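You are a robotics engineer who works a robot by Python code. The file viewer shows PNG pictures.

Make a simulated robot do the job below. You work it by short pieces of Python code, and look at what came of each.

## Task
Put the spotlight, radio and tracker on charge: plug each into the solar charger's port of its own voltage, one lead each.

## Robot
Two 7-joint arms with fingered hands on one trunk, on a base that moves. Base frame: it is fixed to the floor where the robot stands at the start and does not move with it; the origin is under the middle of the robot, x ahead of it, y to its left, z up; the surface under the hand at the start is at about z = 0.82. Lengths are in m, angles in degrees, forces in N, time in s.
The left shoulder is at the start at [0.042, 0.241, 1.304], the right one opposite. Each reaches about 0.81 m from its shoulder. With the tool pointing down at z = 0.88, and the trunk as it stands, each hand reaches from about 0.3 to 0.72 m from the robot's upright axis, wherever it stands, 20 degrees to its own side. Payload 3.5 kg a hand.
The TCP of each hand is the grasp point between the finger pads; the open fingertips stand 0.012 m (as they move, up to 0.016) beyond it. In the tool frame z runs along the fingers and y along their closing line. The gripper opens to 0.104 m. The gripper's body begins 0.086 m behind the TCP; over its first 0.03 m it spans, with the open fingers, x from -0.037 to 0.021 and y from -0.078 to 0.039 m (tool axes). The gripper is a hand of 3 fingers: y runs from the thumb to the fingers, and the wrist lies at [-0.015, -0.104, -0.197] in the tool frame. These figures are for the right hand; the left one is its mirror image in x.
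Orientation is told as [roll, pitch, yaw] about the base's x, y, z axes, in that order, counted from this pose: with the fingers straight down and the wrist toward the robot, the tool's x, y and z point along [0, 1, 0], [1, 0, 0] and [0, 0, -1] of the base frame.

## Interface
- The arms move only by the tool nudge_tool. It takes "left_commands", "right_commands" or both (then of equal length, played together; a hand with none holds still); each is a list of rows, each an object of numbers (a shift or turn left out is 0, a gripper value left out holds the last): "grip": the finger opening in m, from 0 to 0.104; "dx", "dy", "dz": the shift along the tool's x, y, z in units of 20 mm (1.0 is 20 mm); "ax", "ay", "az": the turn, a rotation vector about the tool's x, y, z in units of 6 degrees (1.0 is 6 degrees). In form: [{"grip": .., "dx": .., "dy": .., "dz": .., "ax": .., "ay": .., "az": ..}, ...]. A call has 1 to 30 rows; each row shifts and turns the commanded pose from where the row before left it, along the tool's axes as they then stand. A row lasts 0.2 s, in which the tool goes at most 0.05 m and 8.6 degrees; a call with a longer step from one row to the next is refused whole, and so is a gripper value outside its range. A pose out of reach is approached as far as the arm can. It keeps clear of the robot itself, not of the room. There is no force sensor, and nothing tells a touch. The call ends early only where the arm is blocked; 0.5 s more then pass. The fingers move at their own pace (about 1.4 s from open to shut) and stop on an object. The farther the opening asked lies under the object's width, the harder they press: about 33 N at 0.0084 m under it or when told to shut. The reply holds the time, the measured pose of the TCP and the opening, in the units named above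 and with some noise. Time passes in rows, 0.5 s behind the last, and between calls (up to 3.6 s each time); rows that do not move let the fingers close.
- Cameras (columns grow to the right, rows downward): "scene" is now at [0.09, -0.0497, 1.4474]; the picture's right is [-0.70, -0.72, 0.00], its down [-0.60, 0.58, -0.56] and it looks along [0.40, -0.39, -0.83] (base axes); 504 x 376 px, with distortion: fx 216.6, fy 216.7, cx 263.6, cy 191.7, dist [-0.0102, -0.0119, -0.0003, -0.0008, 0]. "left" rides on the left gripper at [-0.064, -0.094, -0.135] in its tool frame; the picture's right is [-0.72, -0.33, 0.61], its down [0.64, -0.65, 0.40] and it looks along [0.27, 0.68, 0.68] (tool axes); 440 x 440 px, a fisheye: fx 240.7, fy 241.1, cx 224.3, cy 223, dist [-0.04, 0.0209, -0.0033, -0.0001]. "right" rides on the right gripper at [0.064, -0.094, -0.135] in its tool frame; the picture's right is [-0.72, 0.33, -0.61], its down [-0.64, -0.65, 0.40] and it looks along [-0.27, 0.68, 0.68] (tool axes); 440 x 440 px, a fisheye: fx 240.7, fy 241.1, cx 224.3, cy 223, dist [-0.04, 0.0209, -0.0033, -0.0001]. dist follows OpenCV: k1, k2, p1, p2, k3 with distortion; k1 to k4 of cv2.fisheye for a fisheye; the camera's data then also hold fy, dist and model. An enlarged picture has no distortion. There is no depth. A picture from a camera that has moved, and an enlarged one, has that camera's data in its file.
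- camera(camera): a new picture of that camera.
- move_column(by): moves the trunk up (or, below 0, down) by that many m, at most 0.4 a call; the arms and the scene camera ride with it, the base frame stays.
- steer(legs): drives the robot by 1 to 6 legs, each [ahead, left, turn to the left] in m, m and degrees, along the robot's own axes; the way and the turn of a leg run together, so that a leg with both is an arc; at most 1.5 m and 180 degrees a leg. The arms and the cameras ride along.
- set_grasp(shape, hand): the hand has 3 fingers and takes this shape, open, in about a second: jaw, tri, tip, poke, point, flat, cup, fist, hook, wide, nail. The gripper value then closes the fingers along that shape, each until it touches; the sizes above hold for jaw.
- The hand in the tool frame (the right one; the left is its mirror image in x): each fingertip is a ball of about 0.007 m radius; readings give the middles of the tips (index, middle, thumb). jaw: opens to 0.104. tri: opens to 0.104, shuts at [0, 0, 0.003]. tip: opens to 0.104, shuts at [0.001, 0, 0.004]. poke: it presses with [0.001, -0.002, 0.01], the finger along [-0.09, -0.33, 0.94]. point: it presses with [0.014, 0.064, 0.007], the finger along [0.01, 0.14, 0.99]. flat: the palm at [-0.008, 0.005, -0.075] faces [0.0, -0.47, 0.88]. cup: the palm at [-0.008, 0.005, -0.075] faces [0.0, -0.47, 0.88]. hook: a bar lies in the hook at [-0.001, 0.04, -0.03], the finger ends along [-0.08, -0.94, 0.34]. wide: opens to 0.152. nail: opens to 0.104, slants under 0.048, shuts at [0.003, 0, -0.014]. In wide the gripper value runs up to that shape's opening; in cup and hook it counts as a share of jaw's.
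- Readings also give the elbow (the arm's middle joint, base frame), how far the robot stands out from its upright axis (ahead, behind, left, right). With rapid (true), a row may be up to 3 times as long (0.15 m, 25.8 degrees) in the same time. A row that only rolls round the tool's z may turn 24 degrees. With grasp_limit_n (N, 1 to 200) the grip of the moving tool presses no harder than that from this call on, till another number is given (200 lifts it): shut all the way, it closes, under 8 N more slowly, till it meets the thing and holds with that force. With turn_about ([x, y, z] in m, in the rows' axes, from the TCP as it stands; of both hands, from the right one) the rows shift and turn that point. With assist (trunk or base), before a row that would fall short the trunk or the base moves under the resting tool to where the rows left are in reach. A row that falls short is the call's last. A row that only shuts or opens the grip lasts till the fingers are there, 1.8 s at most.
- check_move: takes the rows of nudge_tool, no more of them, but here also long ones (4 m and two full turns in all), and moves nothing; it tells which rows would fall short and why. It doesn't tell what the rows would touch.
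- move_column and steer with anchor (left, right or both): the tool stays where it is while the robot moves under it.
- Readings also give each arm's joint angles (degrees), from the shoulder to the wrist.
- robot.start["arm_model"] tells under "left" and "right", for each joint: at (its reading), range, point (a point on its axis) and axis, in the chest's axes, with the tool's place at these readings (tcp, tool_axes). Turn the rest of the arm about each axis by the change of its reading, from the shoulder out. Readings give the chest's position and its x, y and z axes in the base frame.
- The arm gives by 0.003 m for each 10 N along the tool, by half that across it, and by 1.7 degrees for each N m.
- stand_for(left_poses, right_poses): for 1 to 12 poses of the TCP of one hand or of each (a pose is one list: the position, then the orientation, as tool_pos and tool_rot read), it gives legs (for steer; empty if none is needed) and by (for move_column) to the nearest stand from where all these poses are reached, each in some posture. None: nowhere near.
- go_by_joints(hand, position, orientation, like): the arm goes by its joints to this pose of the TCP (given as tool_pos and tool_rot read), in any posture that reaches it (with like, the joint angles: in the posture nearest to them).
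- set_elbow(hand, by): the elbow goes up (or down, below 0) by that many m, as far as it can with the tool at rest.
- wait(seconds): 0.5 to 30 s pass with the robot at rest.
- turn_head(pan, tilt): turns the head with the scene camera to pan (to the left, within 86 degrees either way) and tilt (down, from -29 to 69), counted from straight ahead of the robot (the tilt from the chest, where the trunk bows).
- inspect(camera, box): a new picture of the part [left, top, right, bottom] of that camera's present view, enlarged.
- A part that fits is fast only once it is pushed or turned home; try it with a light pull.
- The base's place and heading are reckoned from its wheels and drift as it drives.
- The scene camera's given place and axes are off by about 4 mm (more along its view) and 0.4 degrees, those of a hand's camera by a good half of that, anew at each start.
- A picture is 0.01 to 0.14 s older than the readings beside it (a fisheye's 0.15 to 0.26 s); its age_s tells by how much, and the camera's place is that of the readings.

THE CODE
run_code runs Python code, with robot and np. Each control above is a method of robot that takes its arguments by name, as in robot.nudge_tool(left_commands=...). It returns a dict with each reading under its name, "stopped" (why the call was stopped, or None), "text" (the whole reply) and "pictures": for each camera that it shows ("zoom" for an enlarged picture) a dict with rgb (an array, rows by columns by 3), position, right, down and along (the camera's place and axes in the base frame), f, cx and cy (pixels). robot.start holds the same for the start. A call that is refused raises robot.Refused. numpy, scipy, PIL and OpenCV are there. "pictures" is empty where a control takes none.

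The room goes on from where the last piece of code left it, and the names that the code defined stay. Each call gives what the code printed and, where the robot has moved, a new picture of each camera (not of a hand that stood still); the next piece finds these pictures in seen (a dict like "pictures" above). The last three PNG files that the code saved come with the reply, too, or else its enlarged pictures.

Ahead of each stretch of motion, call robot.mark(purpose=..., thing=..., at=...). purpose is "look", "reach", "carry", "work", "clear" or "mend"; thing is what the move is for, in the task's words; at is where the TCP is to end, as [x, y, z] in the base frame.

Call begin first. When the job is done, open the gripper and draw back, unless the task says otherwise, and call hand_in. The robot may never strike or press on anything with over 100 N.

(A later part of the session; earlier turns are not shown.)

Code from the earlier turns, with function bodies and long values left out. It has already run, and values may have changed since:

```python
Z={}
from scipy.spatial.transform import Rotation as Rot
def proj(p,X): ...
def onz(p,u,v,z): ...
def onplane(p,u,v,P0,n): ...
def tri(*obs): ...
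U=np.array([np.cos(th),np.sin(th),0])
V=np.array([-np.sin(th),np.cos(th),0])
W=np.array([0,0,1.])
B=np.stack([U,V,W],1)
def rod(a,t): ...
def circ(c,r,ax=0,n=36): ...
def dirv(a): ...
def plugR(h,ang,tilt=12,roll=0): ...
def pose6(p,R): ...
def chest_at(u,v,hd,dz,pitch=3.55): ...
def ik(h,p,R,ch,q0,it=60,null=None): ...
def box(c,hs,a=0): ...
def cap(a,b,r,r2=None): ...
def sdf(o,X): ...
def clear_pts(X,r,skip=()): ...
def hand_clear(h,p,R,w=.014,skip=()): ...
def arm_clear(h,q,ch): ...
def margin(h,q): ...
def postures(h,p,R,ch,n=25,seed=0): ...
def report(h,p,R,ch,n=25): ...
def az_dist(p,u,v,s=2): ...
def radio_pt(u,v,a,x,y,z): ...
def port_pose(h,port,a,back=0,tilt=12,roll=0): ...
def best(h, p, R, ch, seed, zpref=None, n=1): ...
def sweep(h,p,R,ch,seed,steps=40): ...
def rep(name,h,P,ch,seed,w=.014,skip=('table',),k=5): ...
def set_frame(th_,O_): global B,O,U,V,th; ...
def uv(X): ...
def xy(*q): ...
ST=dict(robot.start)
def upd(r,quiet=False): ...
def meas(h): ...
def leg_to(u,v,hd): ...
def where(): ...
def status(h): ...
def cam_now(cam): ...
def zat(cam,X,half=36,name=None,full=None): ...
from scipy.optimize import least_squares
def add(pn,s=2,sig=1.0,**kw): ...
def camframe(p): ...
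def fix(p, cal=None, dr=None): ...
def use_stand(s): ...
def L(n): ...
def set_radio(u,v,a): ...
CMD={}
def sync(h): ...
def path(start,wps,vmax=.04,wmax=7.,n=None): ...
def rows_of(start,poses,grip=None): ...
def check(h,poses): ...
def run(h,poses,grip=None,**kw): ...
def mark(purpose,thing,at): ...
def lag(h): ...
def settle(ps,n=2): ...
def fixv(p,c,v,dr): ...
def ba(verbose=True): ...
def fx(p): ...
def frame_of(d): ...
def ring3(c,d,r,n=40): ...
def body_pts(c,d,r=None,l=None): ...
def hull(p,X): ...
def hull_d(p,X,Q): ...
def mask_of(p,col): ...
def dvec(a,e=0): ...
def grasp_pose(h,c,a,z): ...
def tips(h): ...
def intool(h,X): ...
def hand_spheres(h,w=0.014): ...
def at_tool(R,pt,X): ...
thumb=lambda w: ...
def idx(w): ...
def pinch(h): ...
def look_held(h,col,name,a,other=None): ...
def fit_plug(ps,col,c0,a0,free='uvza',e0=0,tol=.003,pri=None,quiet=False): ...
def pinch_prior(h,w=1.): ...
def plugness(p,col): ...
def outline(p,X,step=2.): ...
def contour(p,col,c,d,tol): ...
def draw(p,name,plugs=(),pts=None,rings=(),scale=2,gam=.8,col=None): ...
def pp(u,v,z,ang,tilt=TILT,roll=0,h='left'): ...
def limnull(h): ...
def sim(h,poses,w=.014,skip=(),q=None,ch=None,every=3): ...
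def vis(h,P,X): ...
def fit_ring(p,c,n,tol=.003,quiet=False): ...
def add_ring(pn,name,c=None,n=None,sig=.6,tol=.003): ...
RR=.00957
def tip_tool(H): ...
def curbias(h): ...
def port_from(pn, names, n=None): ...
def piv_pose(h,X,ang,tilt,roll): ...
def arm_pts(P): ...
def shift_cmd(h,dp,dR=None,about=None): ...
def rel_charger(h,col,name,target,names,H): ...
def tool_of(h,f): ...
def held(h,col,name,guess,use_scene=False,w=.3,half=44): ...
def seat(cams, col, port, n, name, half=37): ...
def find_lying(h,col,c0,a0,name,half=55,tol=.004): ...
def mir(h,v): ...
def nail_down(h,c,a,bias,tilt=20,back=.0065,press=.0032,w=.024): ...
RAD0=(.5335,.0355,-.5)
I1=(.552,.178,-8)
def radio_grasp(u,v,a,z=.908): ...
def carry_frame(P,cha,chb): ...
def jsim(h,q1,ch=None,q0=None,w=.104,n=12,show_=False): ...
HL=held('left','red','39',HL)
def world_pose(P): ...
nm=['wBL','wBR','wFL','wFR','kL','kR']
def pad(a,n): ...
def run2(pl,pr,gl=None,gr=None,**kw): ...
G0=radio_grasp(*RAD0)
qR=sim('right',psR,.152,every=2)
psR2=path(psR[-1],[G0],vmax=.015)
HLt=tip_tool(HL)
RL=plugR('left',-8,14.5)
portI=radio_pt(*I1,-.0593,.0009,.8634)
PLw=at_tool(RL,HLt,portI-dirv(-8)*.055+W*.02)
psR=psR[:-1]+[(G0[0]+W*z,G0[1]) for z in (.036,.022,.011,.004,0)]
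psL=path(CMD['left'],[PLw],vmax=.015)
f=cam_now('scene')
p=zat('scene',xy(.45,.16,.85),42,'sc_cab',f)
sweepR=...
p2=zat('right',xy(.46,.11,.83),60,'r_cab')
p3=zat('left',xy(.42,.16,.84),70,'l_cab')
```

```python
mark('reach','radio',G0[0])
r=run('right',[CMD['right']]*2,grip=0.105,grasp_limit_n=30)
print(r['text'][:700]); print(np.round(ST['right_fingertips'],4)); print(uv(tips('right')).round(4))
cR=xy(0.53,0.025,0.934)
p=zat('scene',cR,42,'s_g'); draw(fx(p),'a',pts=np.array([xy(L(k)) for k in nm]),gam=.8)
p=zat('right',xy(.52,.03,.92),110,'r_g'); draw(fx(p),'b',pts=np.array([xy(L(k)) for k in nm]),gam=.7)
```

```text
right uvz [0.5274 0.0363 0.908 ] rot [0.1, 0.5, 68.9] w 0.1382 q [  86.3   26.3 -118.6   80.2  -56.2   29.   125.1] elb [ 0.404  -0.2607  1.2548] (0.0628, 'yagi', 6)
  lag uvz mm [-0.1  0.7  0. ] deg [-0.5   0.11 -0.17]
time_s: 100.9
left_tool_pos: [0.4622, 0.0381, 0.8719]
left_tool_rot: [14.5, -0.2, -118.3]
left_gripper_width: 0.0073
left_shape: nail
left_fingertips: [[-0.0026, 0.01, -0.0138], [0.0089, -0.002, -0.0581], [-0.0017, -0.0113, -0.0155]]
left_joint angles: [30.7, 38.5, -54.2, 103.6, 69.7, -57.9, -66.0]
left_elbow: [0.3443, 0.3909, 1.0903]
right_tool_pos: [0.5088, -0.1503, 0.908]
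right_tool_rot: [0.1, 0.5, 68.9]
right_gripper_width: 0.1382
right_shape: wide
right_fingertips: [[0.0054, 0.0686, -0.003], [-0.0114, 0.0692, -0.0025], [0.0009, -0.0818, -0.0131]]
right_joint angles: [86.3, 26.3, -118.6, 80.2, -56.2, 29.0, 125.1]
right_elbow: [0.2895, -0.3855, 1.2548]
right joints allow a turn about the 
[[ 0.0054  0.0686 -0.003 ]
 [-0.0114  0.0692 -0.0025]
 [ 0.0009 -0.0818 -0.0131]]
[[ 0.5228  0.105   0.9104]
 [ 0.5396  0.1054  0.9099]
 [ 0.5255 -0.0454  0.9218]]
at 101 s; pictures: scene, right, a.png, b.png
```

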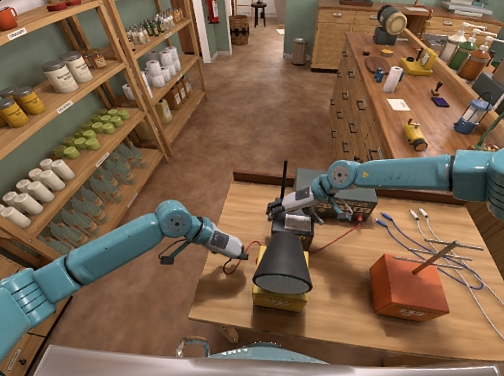

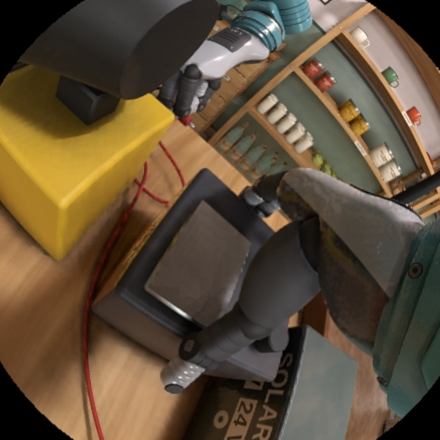

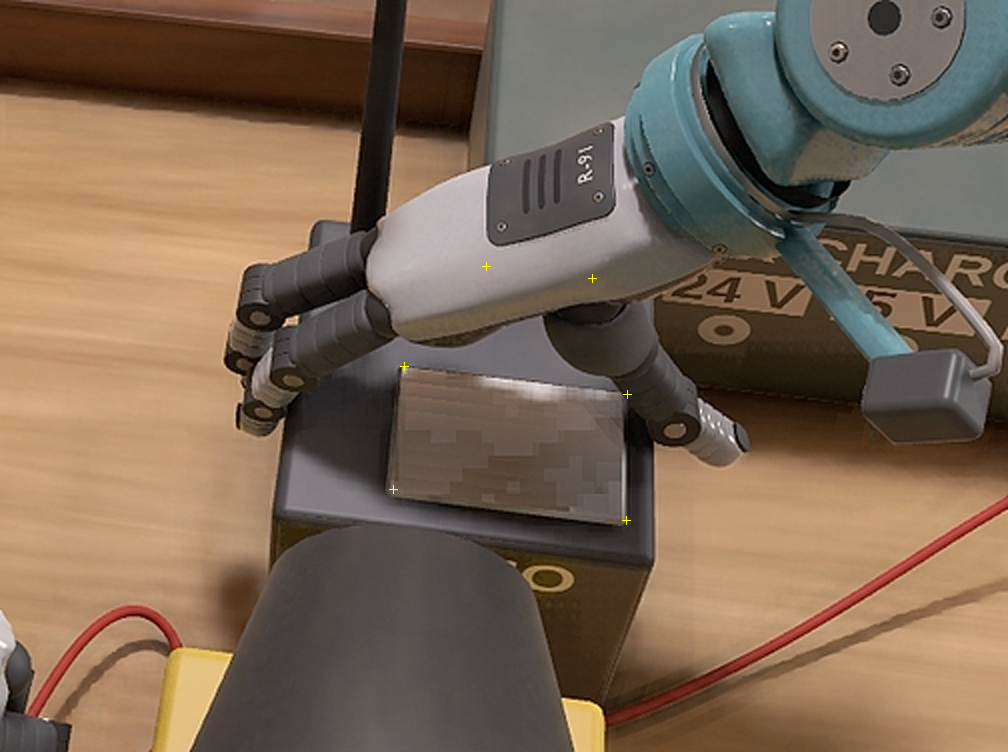

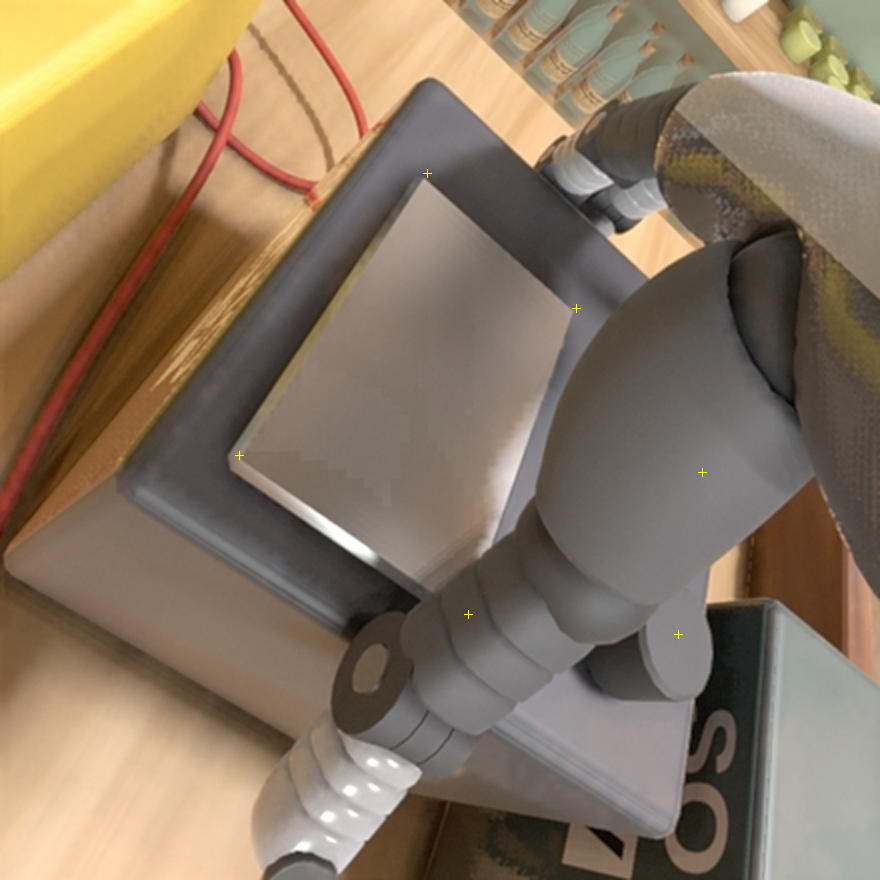

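```python
T2=lambda p,u,v:(fx(Z[p]),(u+.5)/2-.5,(v+.5)/2-.5)
for nme,a,b in (('IP',(678,430),(370,668)),):
    X=tri(T2('s_g',*a),T2('r_g',*b)); print(nme,uv(X[0]),intool('right',X[0]),X[1:])
p,R=meas('right')
for nme,a,x in (('idxDIP',(263,411),.013),('idxPIP',(290,378),.014),('thIP',(678,430),.007)):
    X=onplane(*T2('s_g',*a),p+R[:,0]*x,R[:,0]); print(nme,uv(X).round(4),intool('right',X).round(4))
# radio's top corners
for nme,a in (('FL',(274,520)),('FR',(656,563)),('BL',(313,222))):
    print(nme,uv(onz(*T2('s_g',*a),.931)).round(4))
for nme,a in (('FL',(428,78)),('FR',(118,490)),('BR',(672,838))):
    print(nme,uv(onz(*T2('r_g',*a),.931)).round(4))
p=zat('scene',xy(.525,-.03,.93),24,'s_t'); draw(fx(p),'a',pts=tips('right'),gam=.7)
p=zat('scene',xy(.525,.1,.93),24,'s_f'); draw(fx(p),'b',pts=tips('right'),gam=.7)
p=zat('left',xy(.525,.1,.93),50,'l_f'); draw(fx(p),'c',pts=tips('right'),gam=.7)
```

```text
IP [ 0.5196 -0.0293  0.9375] [ 0.0071 -0.066  -0.0289] (array([0.0004, 0.0004]),)
idxDIP [0.5152 0.1033 0.9277] [ 0.013   0.0667 -0.0203]
idxPIP [0.5141 0.0951 0.9501] [ 0.014   0.0583 -0.0426]
thIP [ 0.5197 -0.0291  0.9381] [ 0.007  -0.0658 -0.0295]
FL [0.4735 0.095  0.931 ]
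FR [ 0.4748 -0.0229  0.931 ]
BL [0.5937 0.0949 0.931 ]
FL [0.4758 0.087  0.931 ]
FR [ 0.4759 -0.0257  0.931 ]
BR [ 0.5925 -0.0254  0.931 ]
at 101 s; pictures: a.png, b.png, c.png
```

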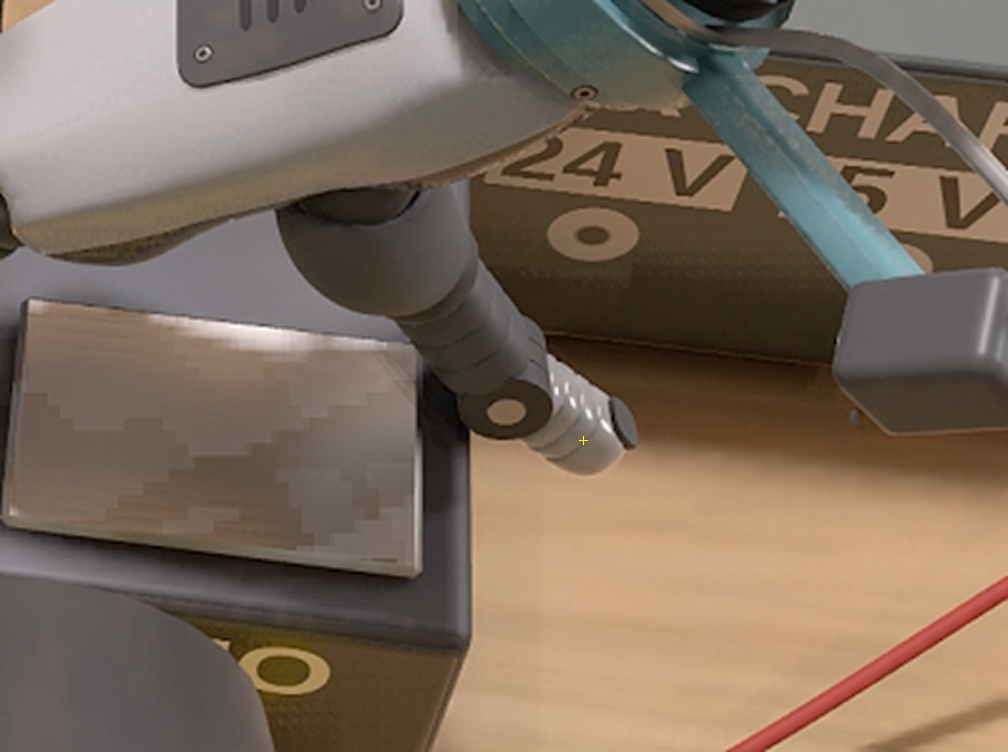

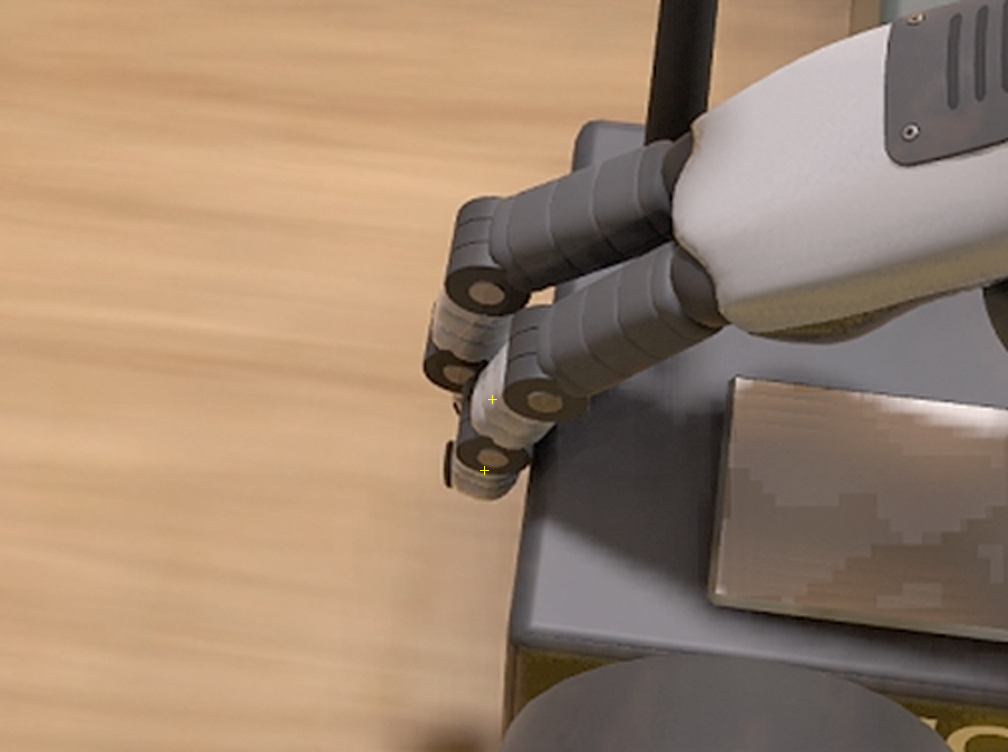

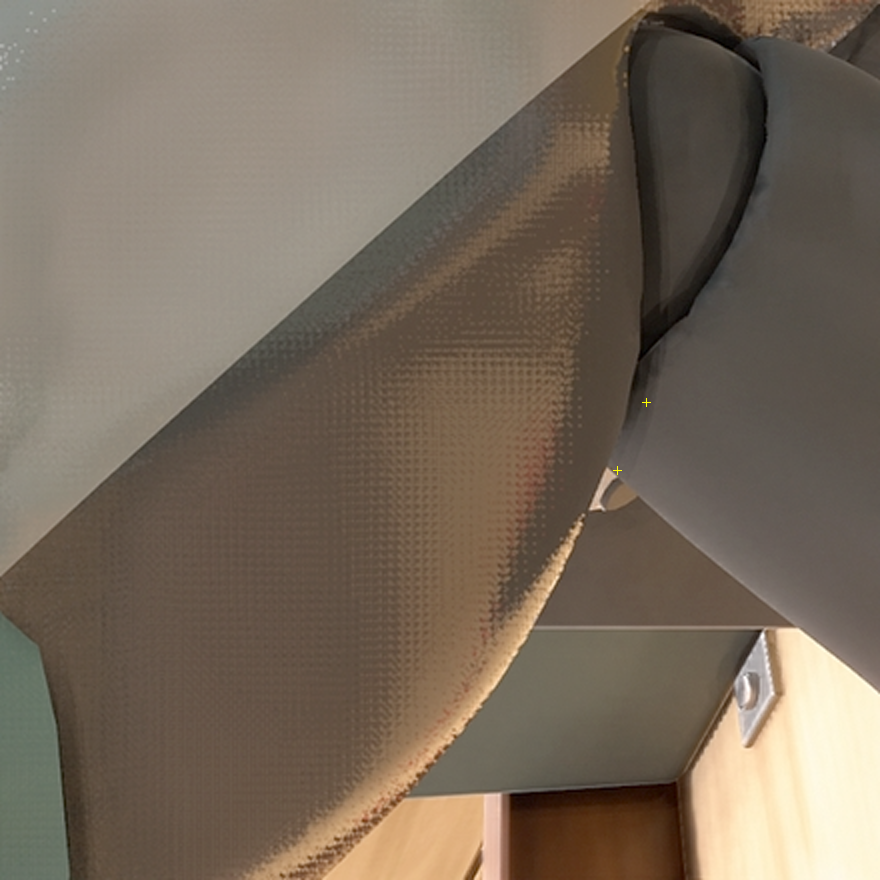

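```python
G0b=(G0[0]+W*.010,G0[1])
mark('reach','radio',G0b[0])
r=run('right',settle(path(CMD['right'],[G0b],n=3),2),grip=0.10,grasp_limit_n=30)
print(np.round(ST['right_fingertips'],4)); print(uv(tips('right')).round(4))
p=zat('scene',cR,42,'s_g2'); draw(fx(p),'a',pts=np.array([xy(L(k)) for k in nm]),gam=.8)
p=zat('right',xy(.52,.03,.92),110,'r_g2'); draw(fx(p),'b',pts=np.array([xy(L(k)) for k in nm]),gam=.7)
```

```text
right uvz [0.5283 0.0373 0.9169] rot [0.0, 0.0, 69.1] w 0.1236 q [  87.3   26.8 -118.4   81.2  -55.9   29.4  125.5] elb [ 0.4048 -0.2604  1.2604] (0.0669, 'yagi', 6)
  lag uvz mm [ 0.8  1.7 -1.1] deg [0.   0.   0.03]
[[ 0.0055  0.0648 -0.0002]
 [-0.0109  0.0648  0.    ]
 [-0.0004 -0.0696 -0.0058]]
[[ 0.5233  0.1021  0.9171]
 [ 0.5397  0.102   0.9169]
 [ 0.5281 -0.0323  0.9227]]
at 102 s; pictures: scene, right, a.png, b.png
```

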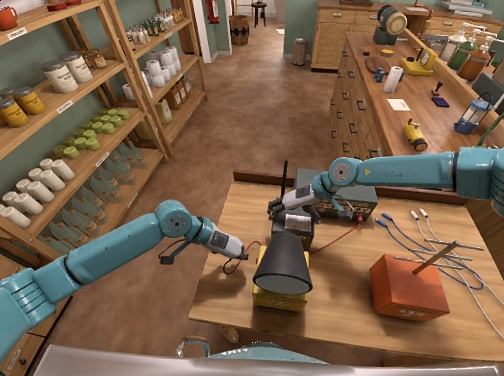

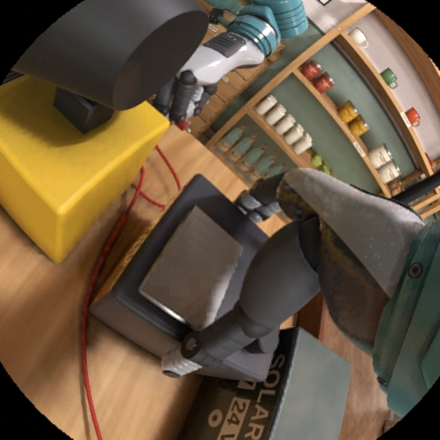

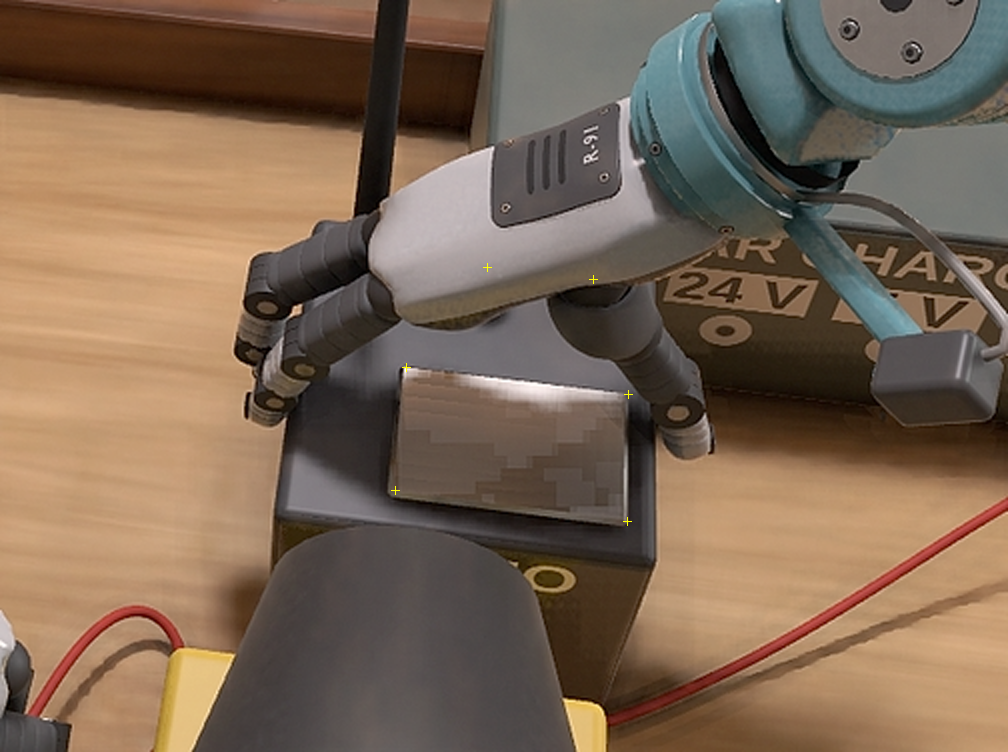

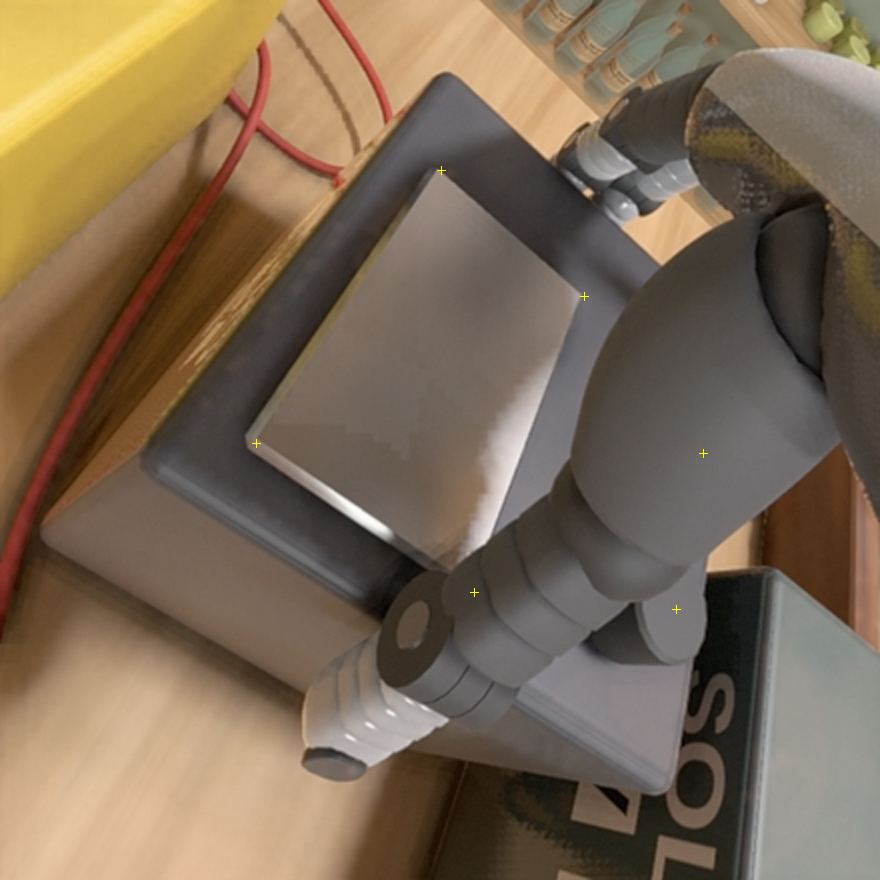

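```python
GR0=CMD['right']
def rpose(u,v,a,dz=0,ref=None,g=None):
    ref=ref or RAD0; g=g or GR0
    Rz=rod(W,np.radians(a-ref[2])); c0=xy(ref[0],ref[1],0); c1=xy(u,v,0)
    return c1+Rz@(g[0]-c0)+W*dz,Rz@g[1]
psA=path(CMD['right'],[rpose(.538,.040,-.5,.0025),rpose(.547,.070,-2,.0025)],vmax=.010)
psB=path(psA[-1],[rpose(.552,.12,-5,.0025),rpose(*I1,.0025)],vmax=.018)
qq=sim('right',psA+psB,.124,skip=('radio','aerial','knobs'),every=3)
mark('carry','radio',psB[-1][0])
r=run('right',settle(psA,1))
print(np.round(ST['right_fingertips'],4))
def radio_marks(u,v,a):
    out=[]
    for k in nm:
        d=L(k)-np.array([RAD0[0],RAD0[1],0]); t=np.radians(-RAD0[2]); x=np.cos(t)*d[0]-np.sin(t)*d[1]; y=np.sin(t)*d[0]+np.cos(t)*d[1]
        out.append(radio_pt(u,v,a,x,y,d[2]))
    return np.array(out)
M=radio_marks(.547,.070,-2)
p=zat('scene',M.mean(0),42,'s_g3'); draw(fx(p),'a',pts=M,gam=.8)
p=zat('right',xy(.53,.065,.92),110,'r_g3'); draw(fx(p),'b',pts=M,gam=.7)
```

```text
0 [0.529 0.037 0.919] [  87.   27. -118.   81.  -56.   30.  125.] e 0.0 elb [ 0.4  -0.26  1.26] (0.0767, 'charger', 9) (0.0682, 'yagi', 6)
3 [0.54  0.059 0.92 ] [  87.   23. -117.   77.  -55.   30.  126.] e 0.0 elb [ 0.41 -0.24  1.26] (0.0677, 'charger', 9) (0.0757, 'yagi', 7)
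6 [0.542 0.076 0.92 ] [  87.   20. -118.   75.  -55.   30.  129.] e 0.0 elb [ 0.41 -0.23  1.26] (0.0607, 'lamp', 16) (0.0613, 'aerial', 0)
9 [0.546 0.124 0.92 ] [  87.   12. -119.   69.  -55.   28.  135.] e 0.0 elb [ 0.42 -0.18  1.26] (0.0422, 'lamp', 16) (0.0147, 'aerial', 0)
12 [0.546 0.173 0.92 ] [  87.    3. -121.   62.  -55.   27.  141.] e 0.0 elb [ 0.41 -0.14  1.25] (0.0405, 'lamp', 16) (-0.0194, 'aerial', 0)
13 [0.546 0.179 0.92 ] [  87.    2. -121.   61.  -55.   27.  142.] e 0.0 elb [ 0.41 -0.13  1.25] (0.0416, 'lamp', 16) (-0.0199, 'aerial', 0)
rows 14 worst hand (0.0389, 'lamp', 16, 11) arm (-0.0199, 'aerial', 0, 13) err 0.0 margin 25
right uvz [0.5404 0.0634 0.9201] rot [0.2, 0.3, 67.8] w 0.1129 q [  86.9   21.4 -117.6   75.3  -54.7   30.6  127.2] elb [ 0.4083 -0.2331  1.2622] (0.0719, 'aerial', 0)
  lag uvz mm [-0.6 -6.9 -0.4] deg [-0.29  0.21  0.23]
[[ 0.0073  0.061   0.0016]
 [-0.0108  0.0596  0.0029]
 [ 0.0054 -0.0713 -0.0031]]
at 104 s; pictures: scene, right, a.png, b.png
```

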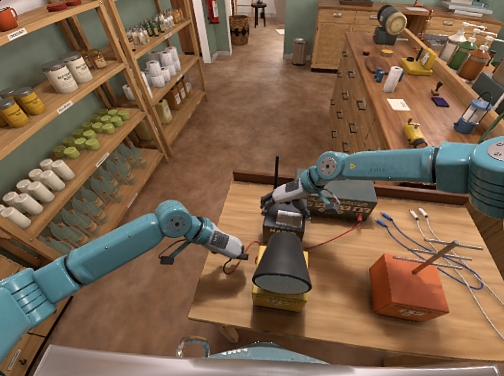

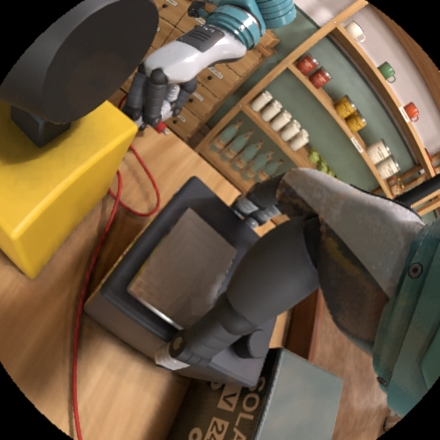

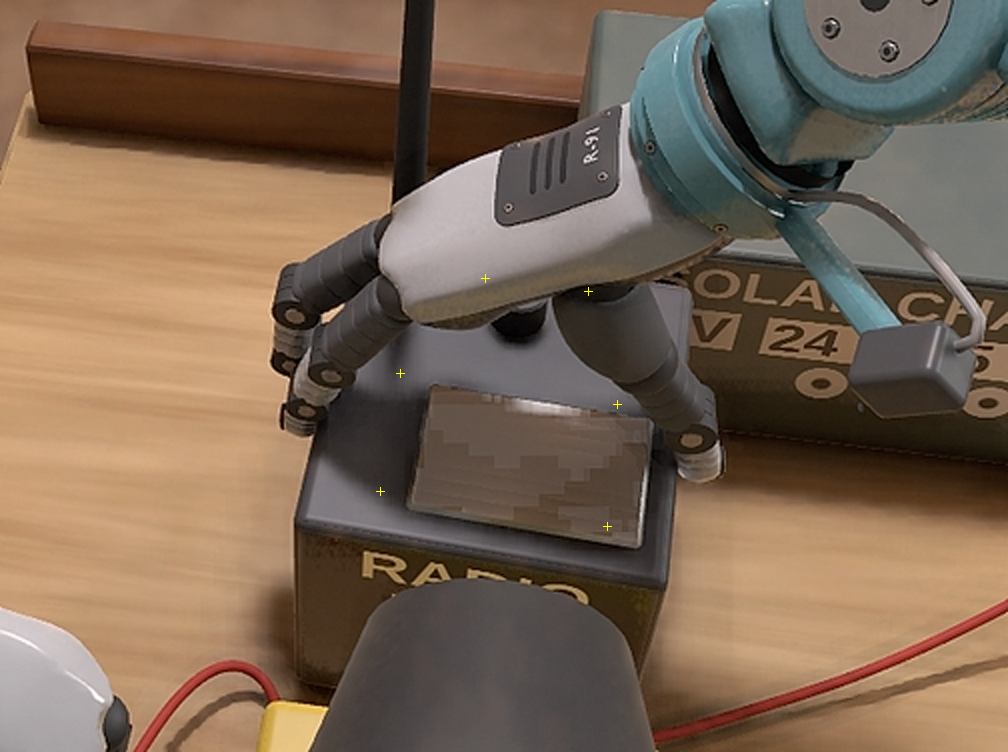

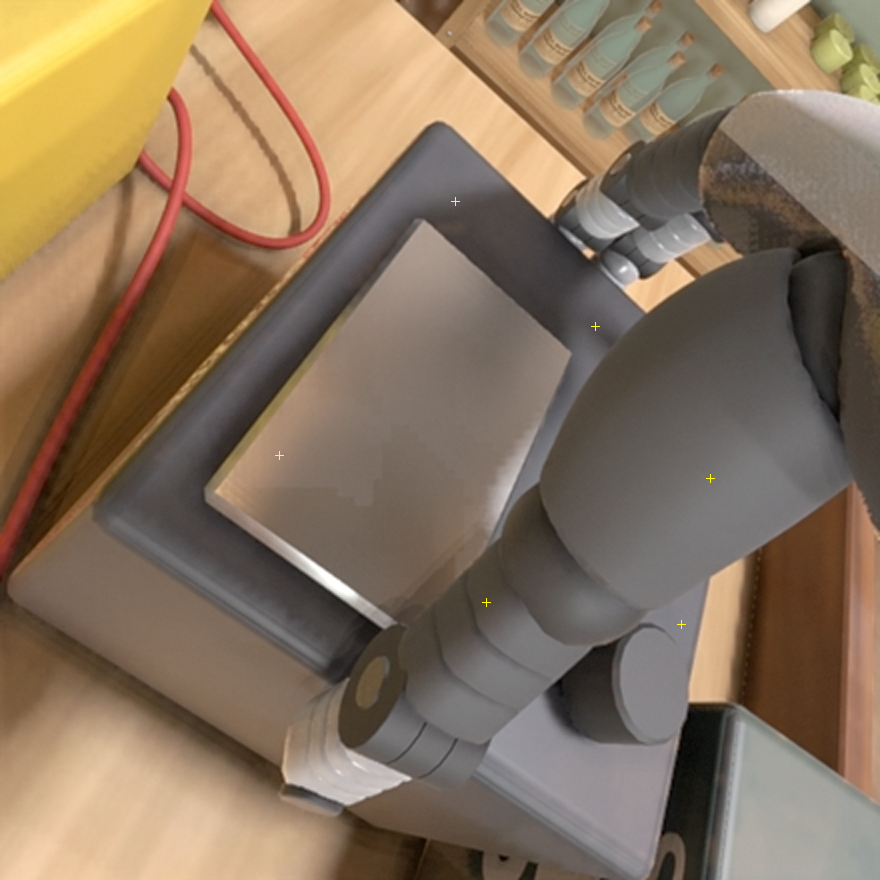

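```python
def radio_local():
    out={}
    for k in nm+['pR']:
        d=L(k)-np.array([RAD0[0],RAD0[1],0]); t=np.radians(-RAD0[2]); out[k]=np.array([np.cos(t)*d[0]-np.sin(t)*d[1],np.sin(t)*d[0]+np.cos(t)*d[1],d[2]])
    return out
RLOC=radio_local(); print({k:v.round(4) for k,v in RLOC.items()})
def fit_radio(obs,g,six=False):
    def pose(y):
        Rm=rod(W,np.radians(y[2]))@B
        if six: Rm=Rot.from_rotvec(B@np.radians([y[4],y[5],0])).as_matrix()@Rm
        return lambda k:xy(y[0],y[1],.821+(y[3] if six else 0))+Rm@(RLOC[k]-[0,0,.821])
    def res(y):
        P=pose(y); return np.concatenate([proj(fx(Z[n]),P(k))-((np.array(px)+.5)/2-.5) for n,d in obs.items() for k,px in d.items()])
    s=least_squares(res,list(g)+([0,0,0] if six else []),x_scale=[.001,.001,1]+([.001,1,1] if six else [])); print('radio',s.x.round(4),'rms px',np.sqrt(np.mean(s.fun**2)).round(2)); return s.x
ob={'s_g3':dict(wBL=(430,384),wBR=(651,418),wFL=(408,506),wFR=(643,546)),'r_g3':dict(wFL=(422,219),wBL=(571,353),wFR=(206,493))}
fit_radio(ob,(.545,.06,-2)); fit_radio(ob,(.545,.06,-2),True)
ob0={'s_g2':dict(wBL=(402,368),wBR=(629,395),wFL=(390,494),wFR=(627,524)),'r_g2':dict(wFL=(436,171),wBL=(582,300),wFR=(247,441))}
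fit_radio(ob0,RAD0); fit_radio(ob0,RAD0,True)
r=upd(robot.camera(camera='scene')); status('right'); lag('right'); print(ST['right_fingertips'])
p=zat('scene',xy(.49,.09,.84),28,'s_b'); draw(fx(p),'a',gam=.7)
p=zat('right',xy(.49,.0,.83),50,'r_b'); draw(fx(p),'b',gam=.7)
```

```text
{'wBL': array([0.0014, 0.0232, 0.9336]), 'wBR': array([ 0.0013, -0.0494,  0.9336]), 'wFL': array([-0.046 ,  0.0229,  0.9341]), 'wFR': array([-0.046 , -0.0495,  0.9337]), 'kL': array([ 0.0378, -0.0005,  0.9452]), 'kR': array([ 0.0372, -0.0356,  0.9461]), 'pR': array([-0.0594,  0.0002,  0.8632])}
radio [ 0.5422  0.0582 -3.2931] rms px 1.53
radio [ 0.5461  0.058  -3.3714  0.001  -0.1105 -1.9766] rms px 1.39
radio [ 0.5326  0.0351 -0.8335] rms px 1.39
radio [ 0.5367  0.0345 -1.0276 -0.0005 -0.5182 -1.834 ] rms px 1.03
right uvz [0.5404 0.0634 0.9201] rot [0.2, 0.3, 67.8] w 0.1129 q [  86.9   21.4 -117.6   75.3  -54.7   30.6  127.2] elb [ 0.4083 -0.2331  1.2622] (0.0719, 'aerial', 0)
  lag uvz mm [-0.6 -6.9 -0.4] deg [-0.29  0.21  0.23]
[[0.0073, 0.061, 0.0016], [-0.0108, 0.0596, 0.0029], [0.0054, -0.0713, -0.0031]]
at 104 s; pictures: a.png, b.png
```

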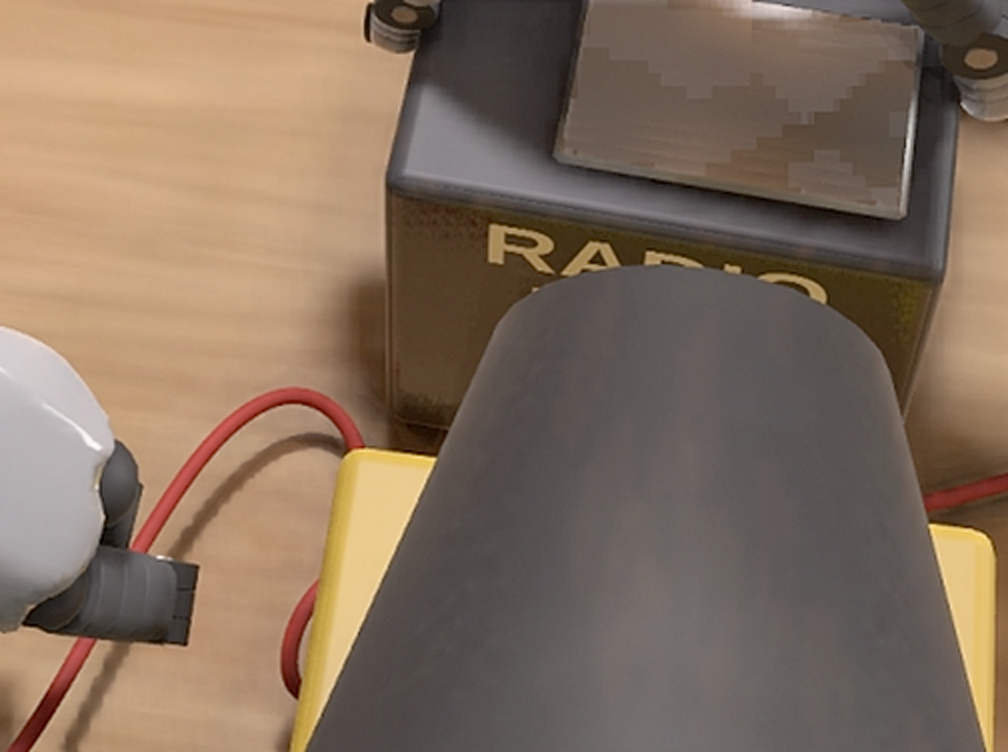

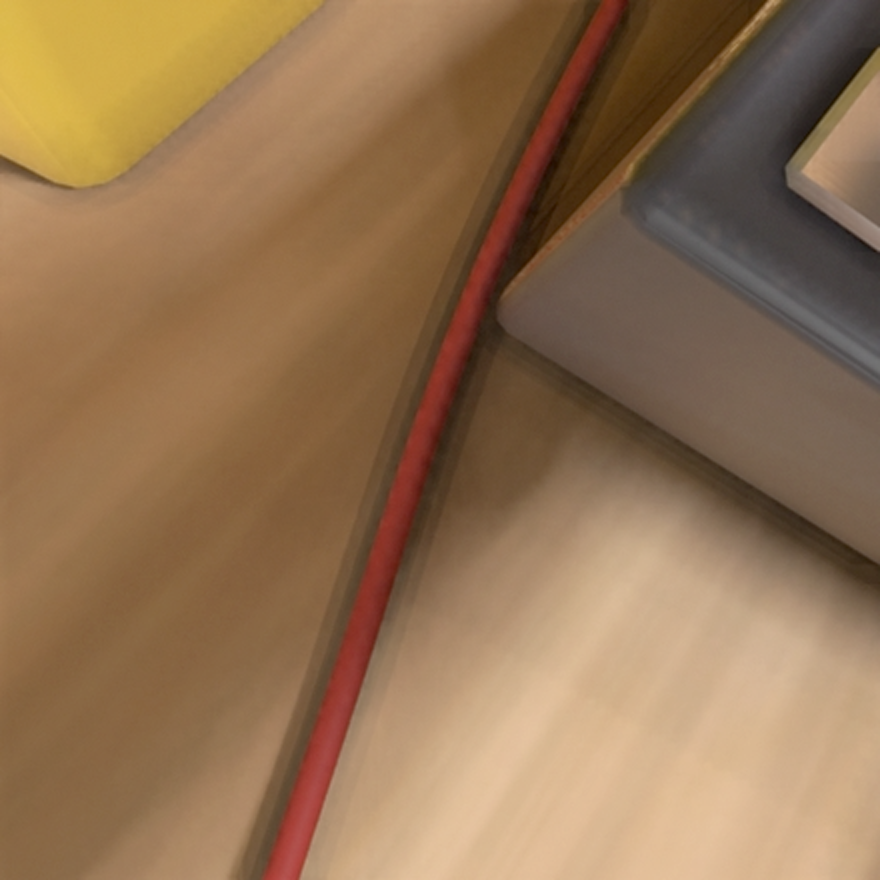

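```python
for vv in (.145,.155,.165,.178):
    I=(.551,vv,-8); set_radio(*I); port=radio_pt(*I,*RLOC['pR'])
    P=[at_tool(RL,HLt,port+dirv(-8)*d) for d in (-.03,-.012,0,.009)]
    print(vv,[hand_clear('left',*p_,.007,('radio',)) for p_ in P], 'vis',vis('left',P[0],port),vis('left',P[1],port))
    # hand to hand
    pr=rpose(*I); sR=hand_spheres('right',.124); XR=pr[0]+sR[:,:3]@pr[1].T; sL_=hand_spheres('left',.007); XL=P[-1][0]+sL_[:,:3]@P[-1][1].T
    print('   hands',(np.linalg.norm(XR[:,None]-XL[None],axis=2)-sR[:,3][:,None]-sL_[:,3][None]).min().round(3))
```

```text
0.145 [(-0.0156, 'spot', 2), (0.002, 'spot', 3), (0.0085, 'spot', 3), (0.016, 'spot', 3)] vis (array([186., 306.]), -25.0) (array([196., 295.]), -32.0)
   hands 0.03
0.155 [(-0.0056, 'spot', 2), (0.0021, 'spot', 2), (0.0139, 'spot', 2), (0.0208, 'spot', 3)] vis (array([186., 306.]), -25.0) (array([196., 295.]), -32.0)
   hands 0.03
0.165 [(0.0044, 'spot', 2), (0.0065, 'spot', 2), (0.0157, 'spot', 2), (0.0238, 'spot', 2)] vis (array([186., 306.]), -25.0) (array([196., 295.]), -32.0)
   hands 0.03
0.178 [(0.0174, 'spot', 2), (0.0173, 'spot', 2), (0.0229, 'spot', 2), (0.0291, 'spot', 2)] vis (array([186., 306.]), -25.0) (array([196., 295.]), -32.0)
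   hands 0.03
at 104 s; pictures: none, as the robot has not moved
```

```python
psB=path(CMD['right'],[rpose(.552,.12,-4.5,.0025),rpose(.553,.1835,-7,.0025)],vmax=.016)
psB+= [rpose(.552,.179,-7,.001),rpose(.551,.175,-7,-.001)]
mark('carry','radio',psB[-1][0])
r=run('right',settle(psB,2))
print(np.round(ST['right_fingertips'],4))
M=radio_marks(.549,.172,-8)
p=zat('scene',M.mean(0)-W*.03,42,'s_g4'); draw(fx(p),'a',pts=M,gam=.8)
p=zat('right',xy(.53,.165,.92),110,'r_g4'); draw(fx(p),'b',pts=M,gam=.7)
p=zat('left',radio_pt(.549,.172,-8,*RLOC['pR']),90,'l_g4'); draw(fx(p),'c',rings=[(radio_pt(.549,.172,-8,*RLOC['pR']),dirv(-8),RR)],gam=.7)
```

```text
right uvz [0.5488 0.1713 0.9226] rot [-0.2, 1.3, 62.2] w 0.1099 q [  87.2    1.9 -121.2   60.1  -54.1   28.1  140.8] elb [ 0.4113 -0.1322  1.2557] (0.1044, 'aerial', 0)
  lag uvz mm [ 3.8 -4.5  5.6] deg [-1.31 -0.04 -0.37]
[[ 0.0049  0.0611  0.001 ]
 [-0.0117  0.0598  0.0023]
 [ 0.0057 -0.0694 -0.0016]]
at 107 s; pictures: scene, right, a.png, b.png, c.png
```

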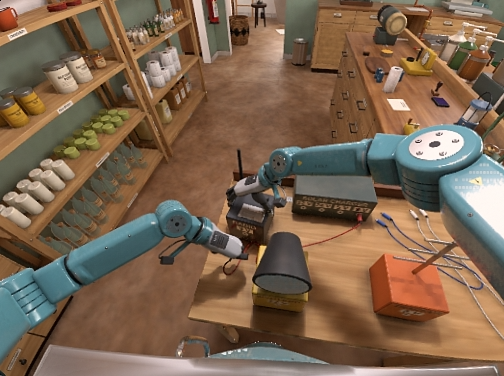

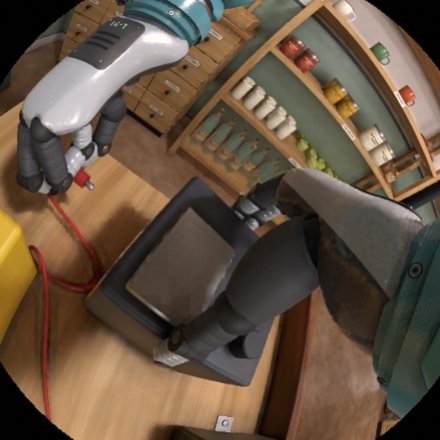

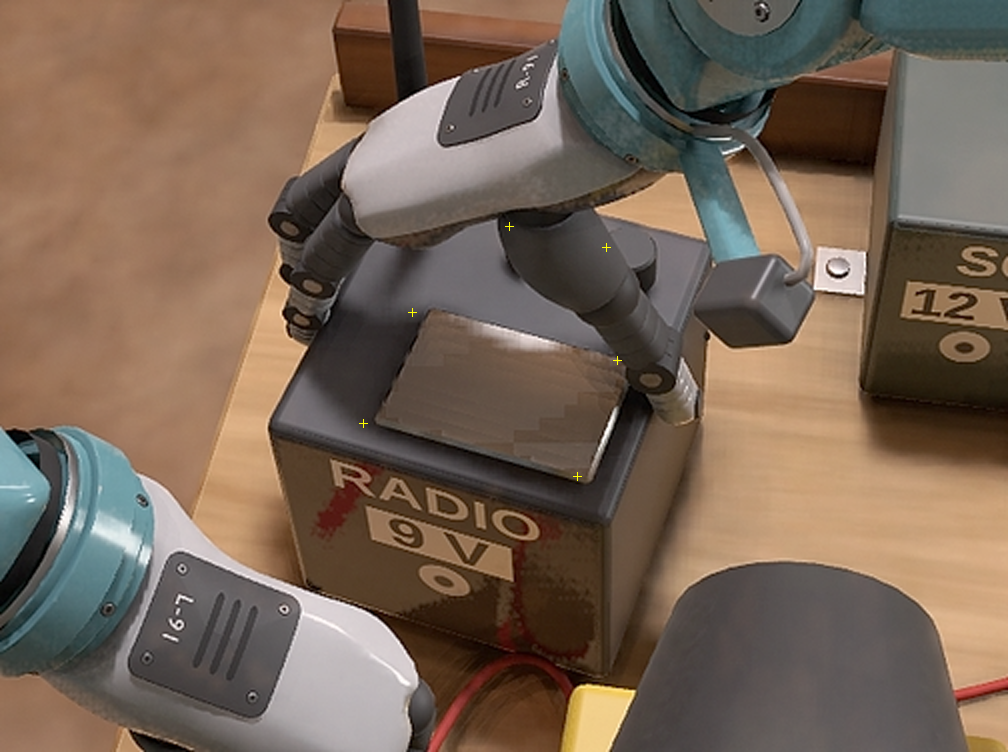

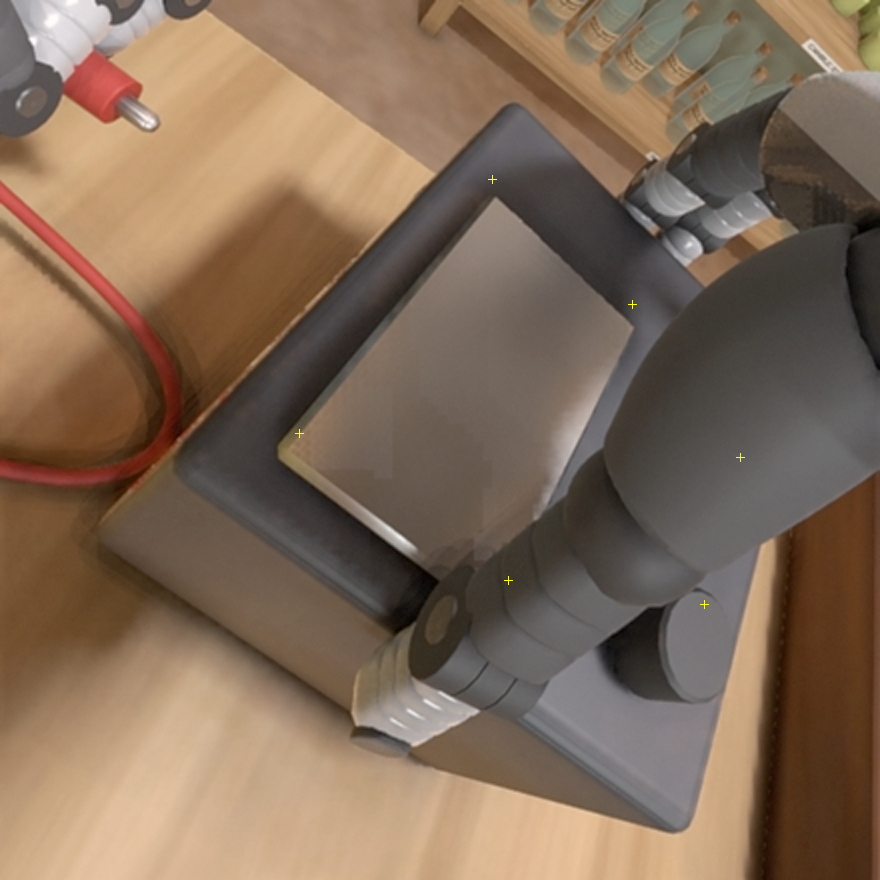

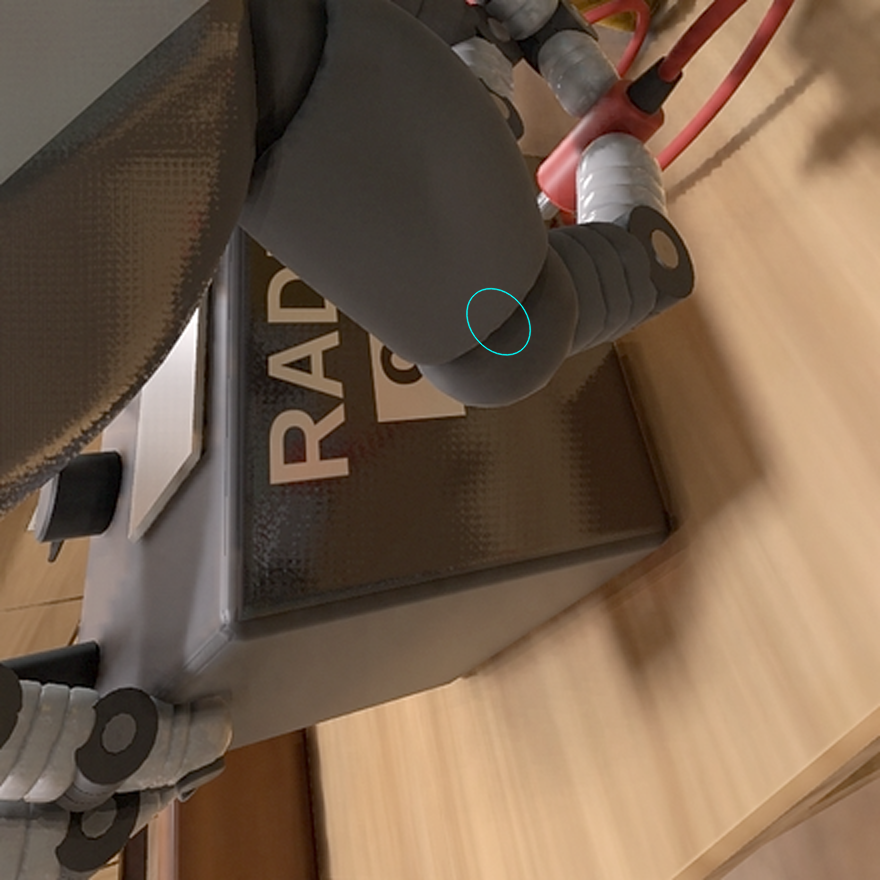

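```python
ob={'s_g4':dict(wBL=(430,309),wFL=(375,421),wFR=(591,482)),'r_g4':dict(wFL=(497,198),wBL=(633,324),wFR=(279,451))}
y=fit_radio(ob,(.549,.168,-8)); fit_radio(ob,(.549,.168,-8),True)
I1a=tuple(y); set_radio(*I1a); portI=radio_pt(*I1a,*RLOC['pR'])
Z['s_face']=zat('scene',portI+W*.02,31,'s_face'); c,r_,px=fit_ring(Z['s_face'],portI,dirv(I1a[2]),.004)
draw(fx(Z['s_face']),'a',rings=[(c,dirv(I1a[2]),r_)],gam=.8)
Z['s_12']=zat('scene',xy(.6177,-.03,.875),31,'s_12'); c12,r12,_=fit_ring(Z['s_12'],xy(.6177,-.0014,.8638),U); fit_ring(Z['s_12'],xy(L('p24')),U)
draw(fx(Z['s_12']),'b',rings=[(c12,U,r12)],gam=.8)
Z['l_face']=zat('left',radio_pt(*I1a,-.0594,.028,.88),55,'l_face'); draw(fx(Z['l_face']),'c',gam=.7)
print(ST['text'][:1500] if 'text' in ST else '')
```

```text
radio [  0.5496   0.166  -10.5152] rms px 1.15
radio [  0.5516   0.1681 -10.4361   0.0006   1.0051  -1.0134] rms px 0.93
ring [0.491  0.1758 0.8654] r 9.44 mad 0.097 90
ring [ 0.6177 -0.0008  0.864 ] r 9.53 mad 0.066 90
ring [ 0.6175 -0.0628  0.8638] r 9.55 mad 0.088 90
time_s: 0.0
left_tool_pos: [0.465, -0.0815, 1.2804]
left_tool_rot: [0.1, 0.0, 0.1]
left_gripper_width: 0.1036
left_shape: jaw
left_fingertips: [[-0.0057, 0.0576, 0.0032], [0.011, 0.0594, 0.0042], [0.0003, -0.0592, 0.0021]]
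left_joint angles: [96.3, -8.7, -58.1, 81.8, 46.6, -115.2, 70.3]
left_elbow: [0.334, 0.1678, 1.3332]
right_tool_pos: [0.3366, -0.4566, 1.1407]
right_tool_rot: [0.0, -0.1, 0.0]
right_gripper_width: 0.1037
right_shape: jaw
right_fingertips: [[0.0064, 0.0578, 0.0023], [-0.011, 0.0594, 0.0039], [0.0001, -0.0591, 0.0017]]
right_joint angles: [6.4, 146.6, -43.4, 129.3, 35.0, 5.5, 92.6]
right_elbow: [0.0514, -0.4239, 1.5463]
trunk travel left (down, up): [-0.399, 0.355]
robot x, y, heading: [0.002, 0.0008, 0.0]
stands out: [0.541, 0.24, 0.301, 0.518]
chest position: [0.0231, 0.0007, 1.3052]
chest axes: [[0.9981, 0.0, -0.0619], [0.0, 1.0, 0.0], [0.0619, 0.0, 0.9981]]
head pan, tilt: [-44.1, 56.3]
at 107 s; pictures: a.png, b.png, c.png
```

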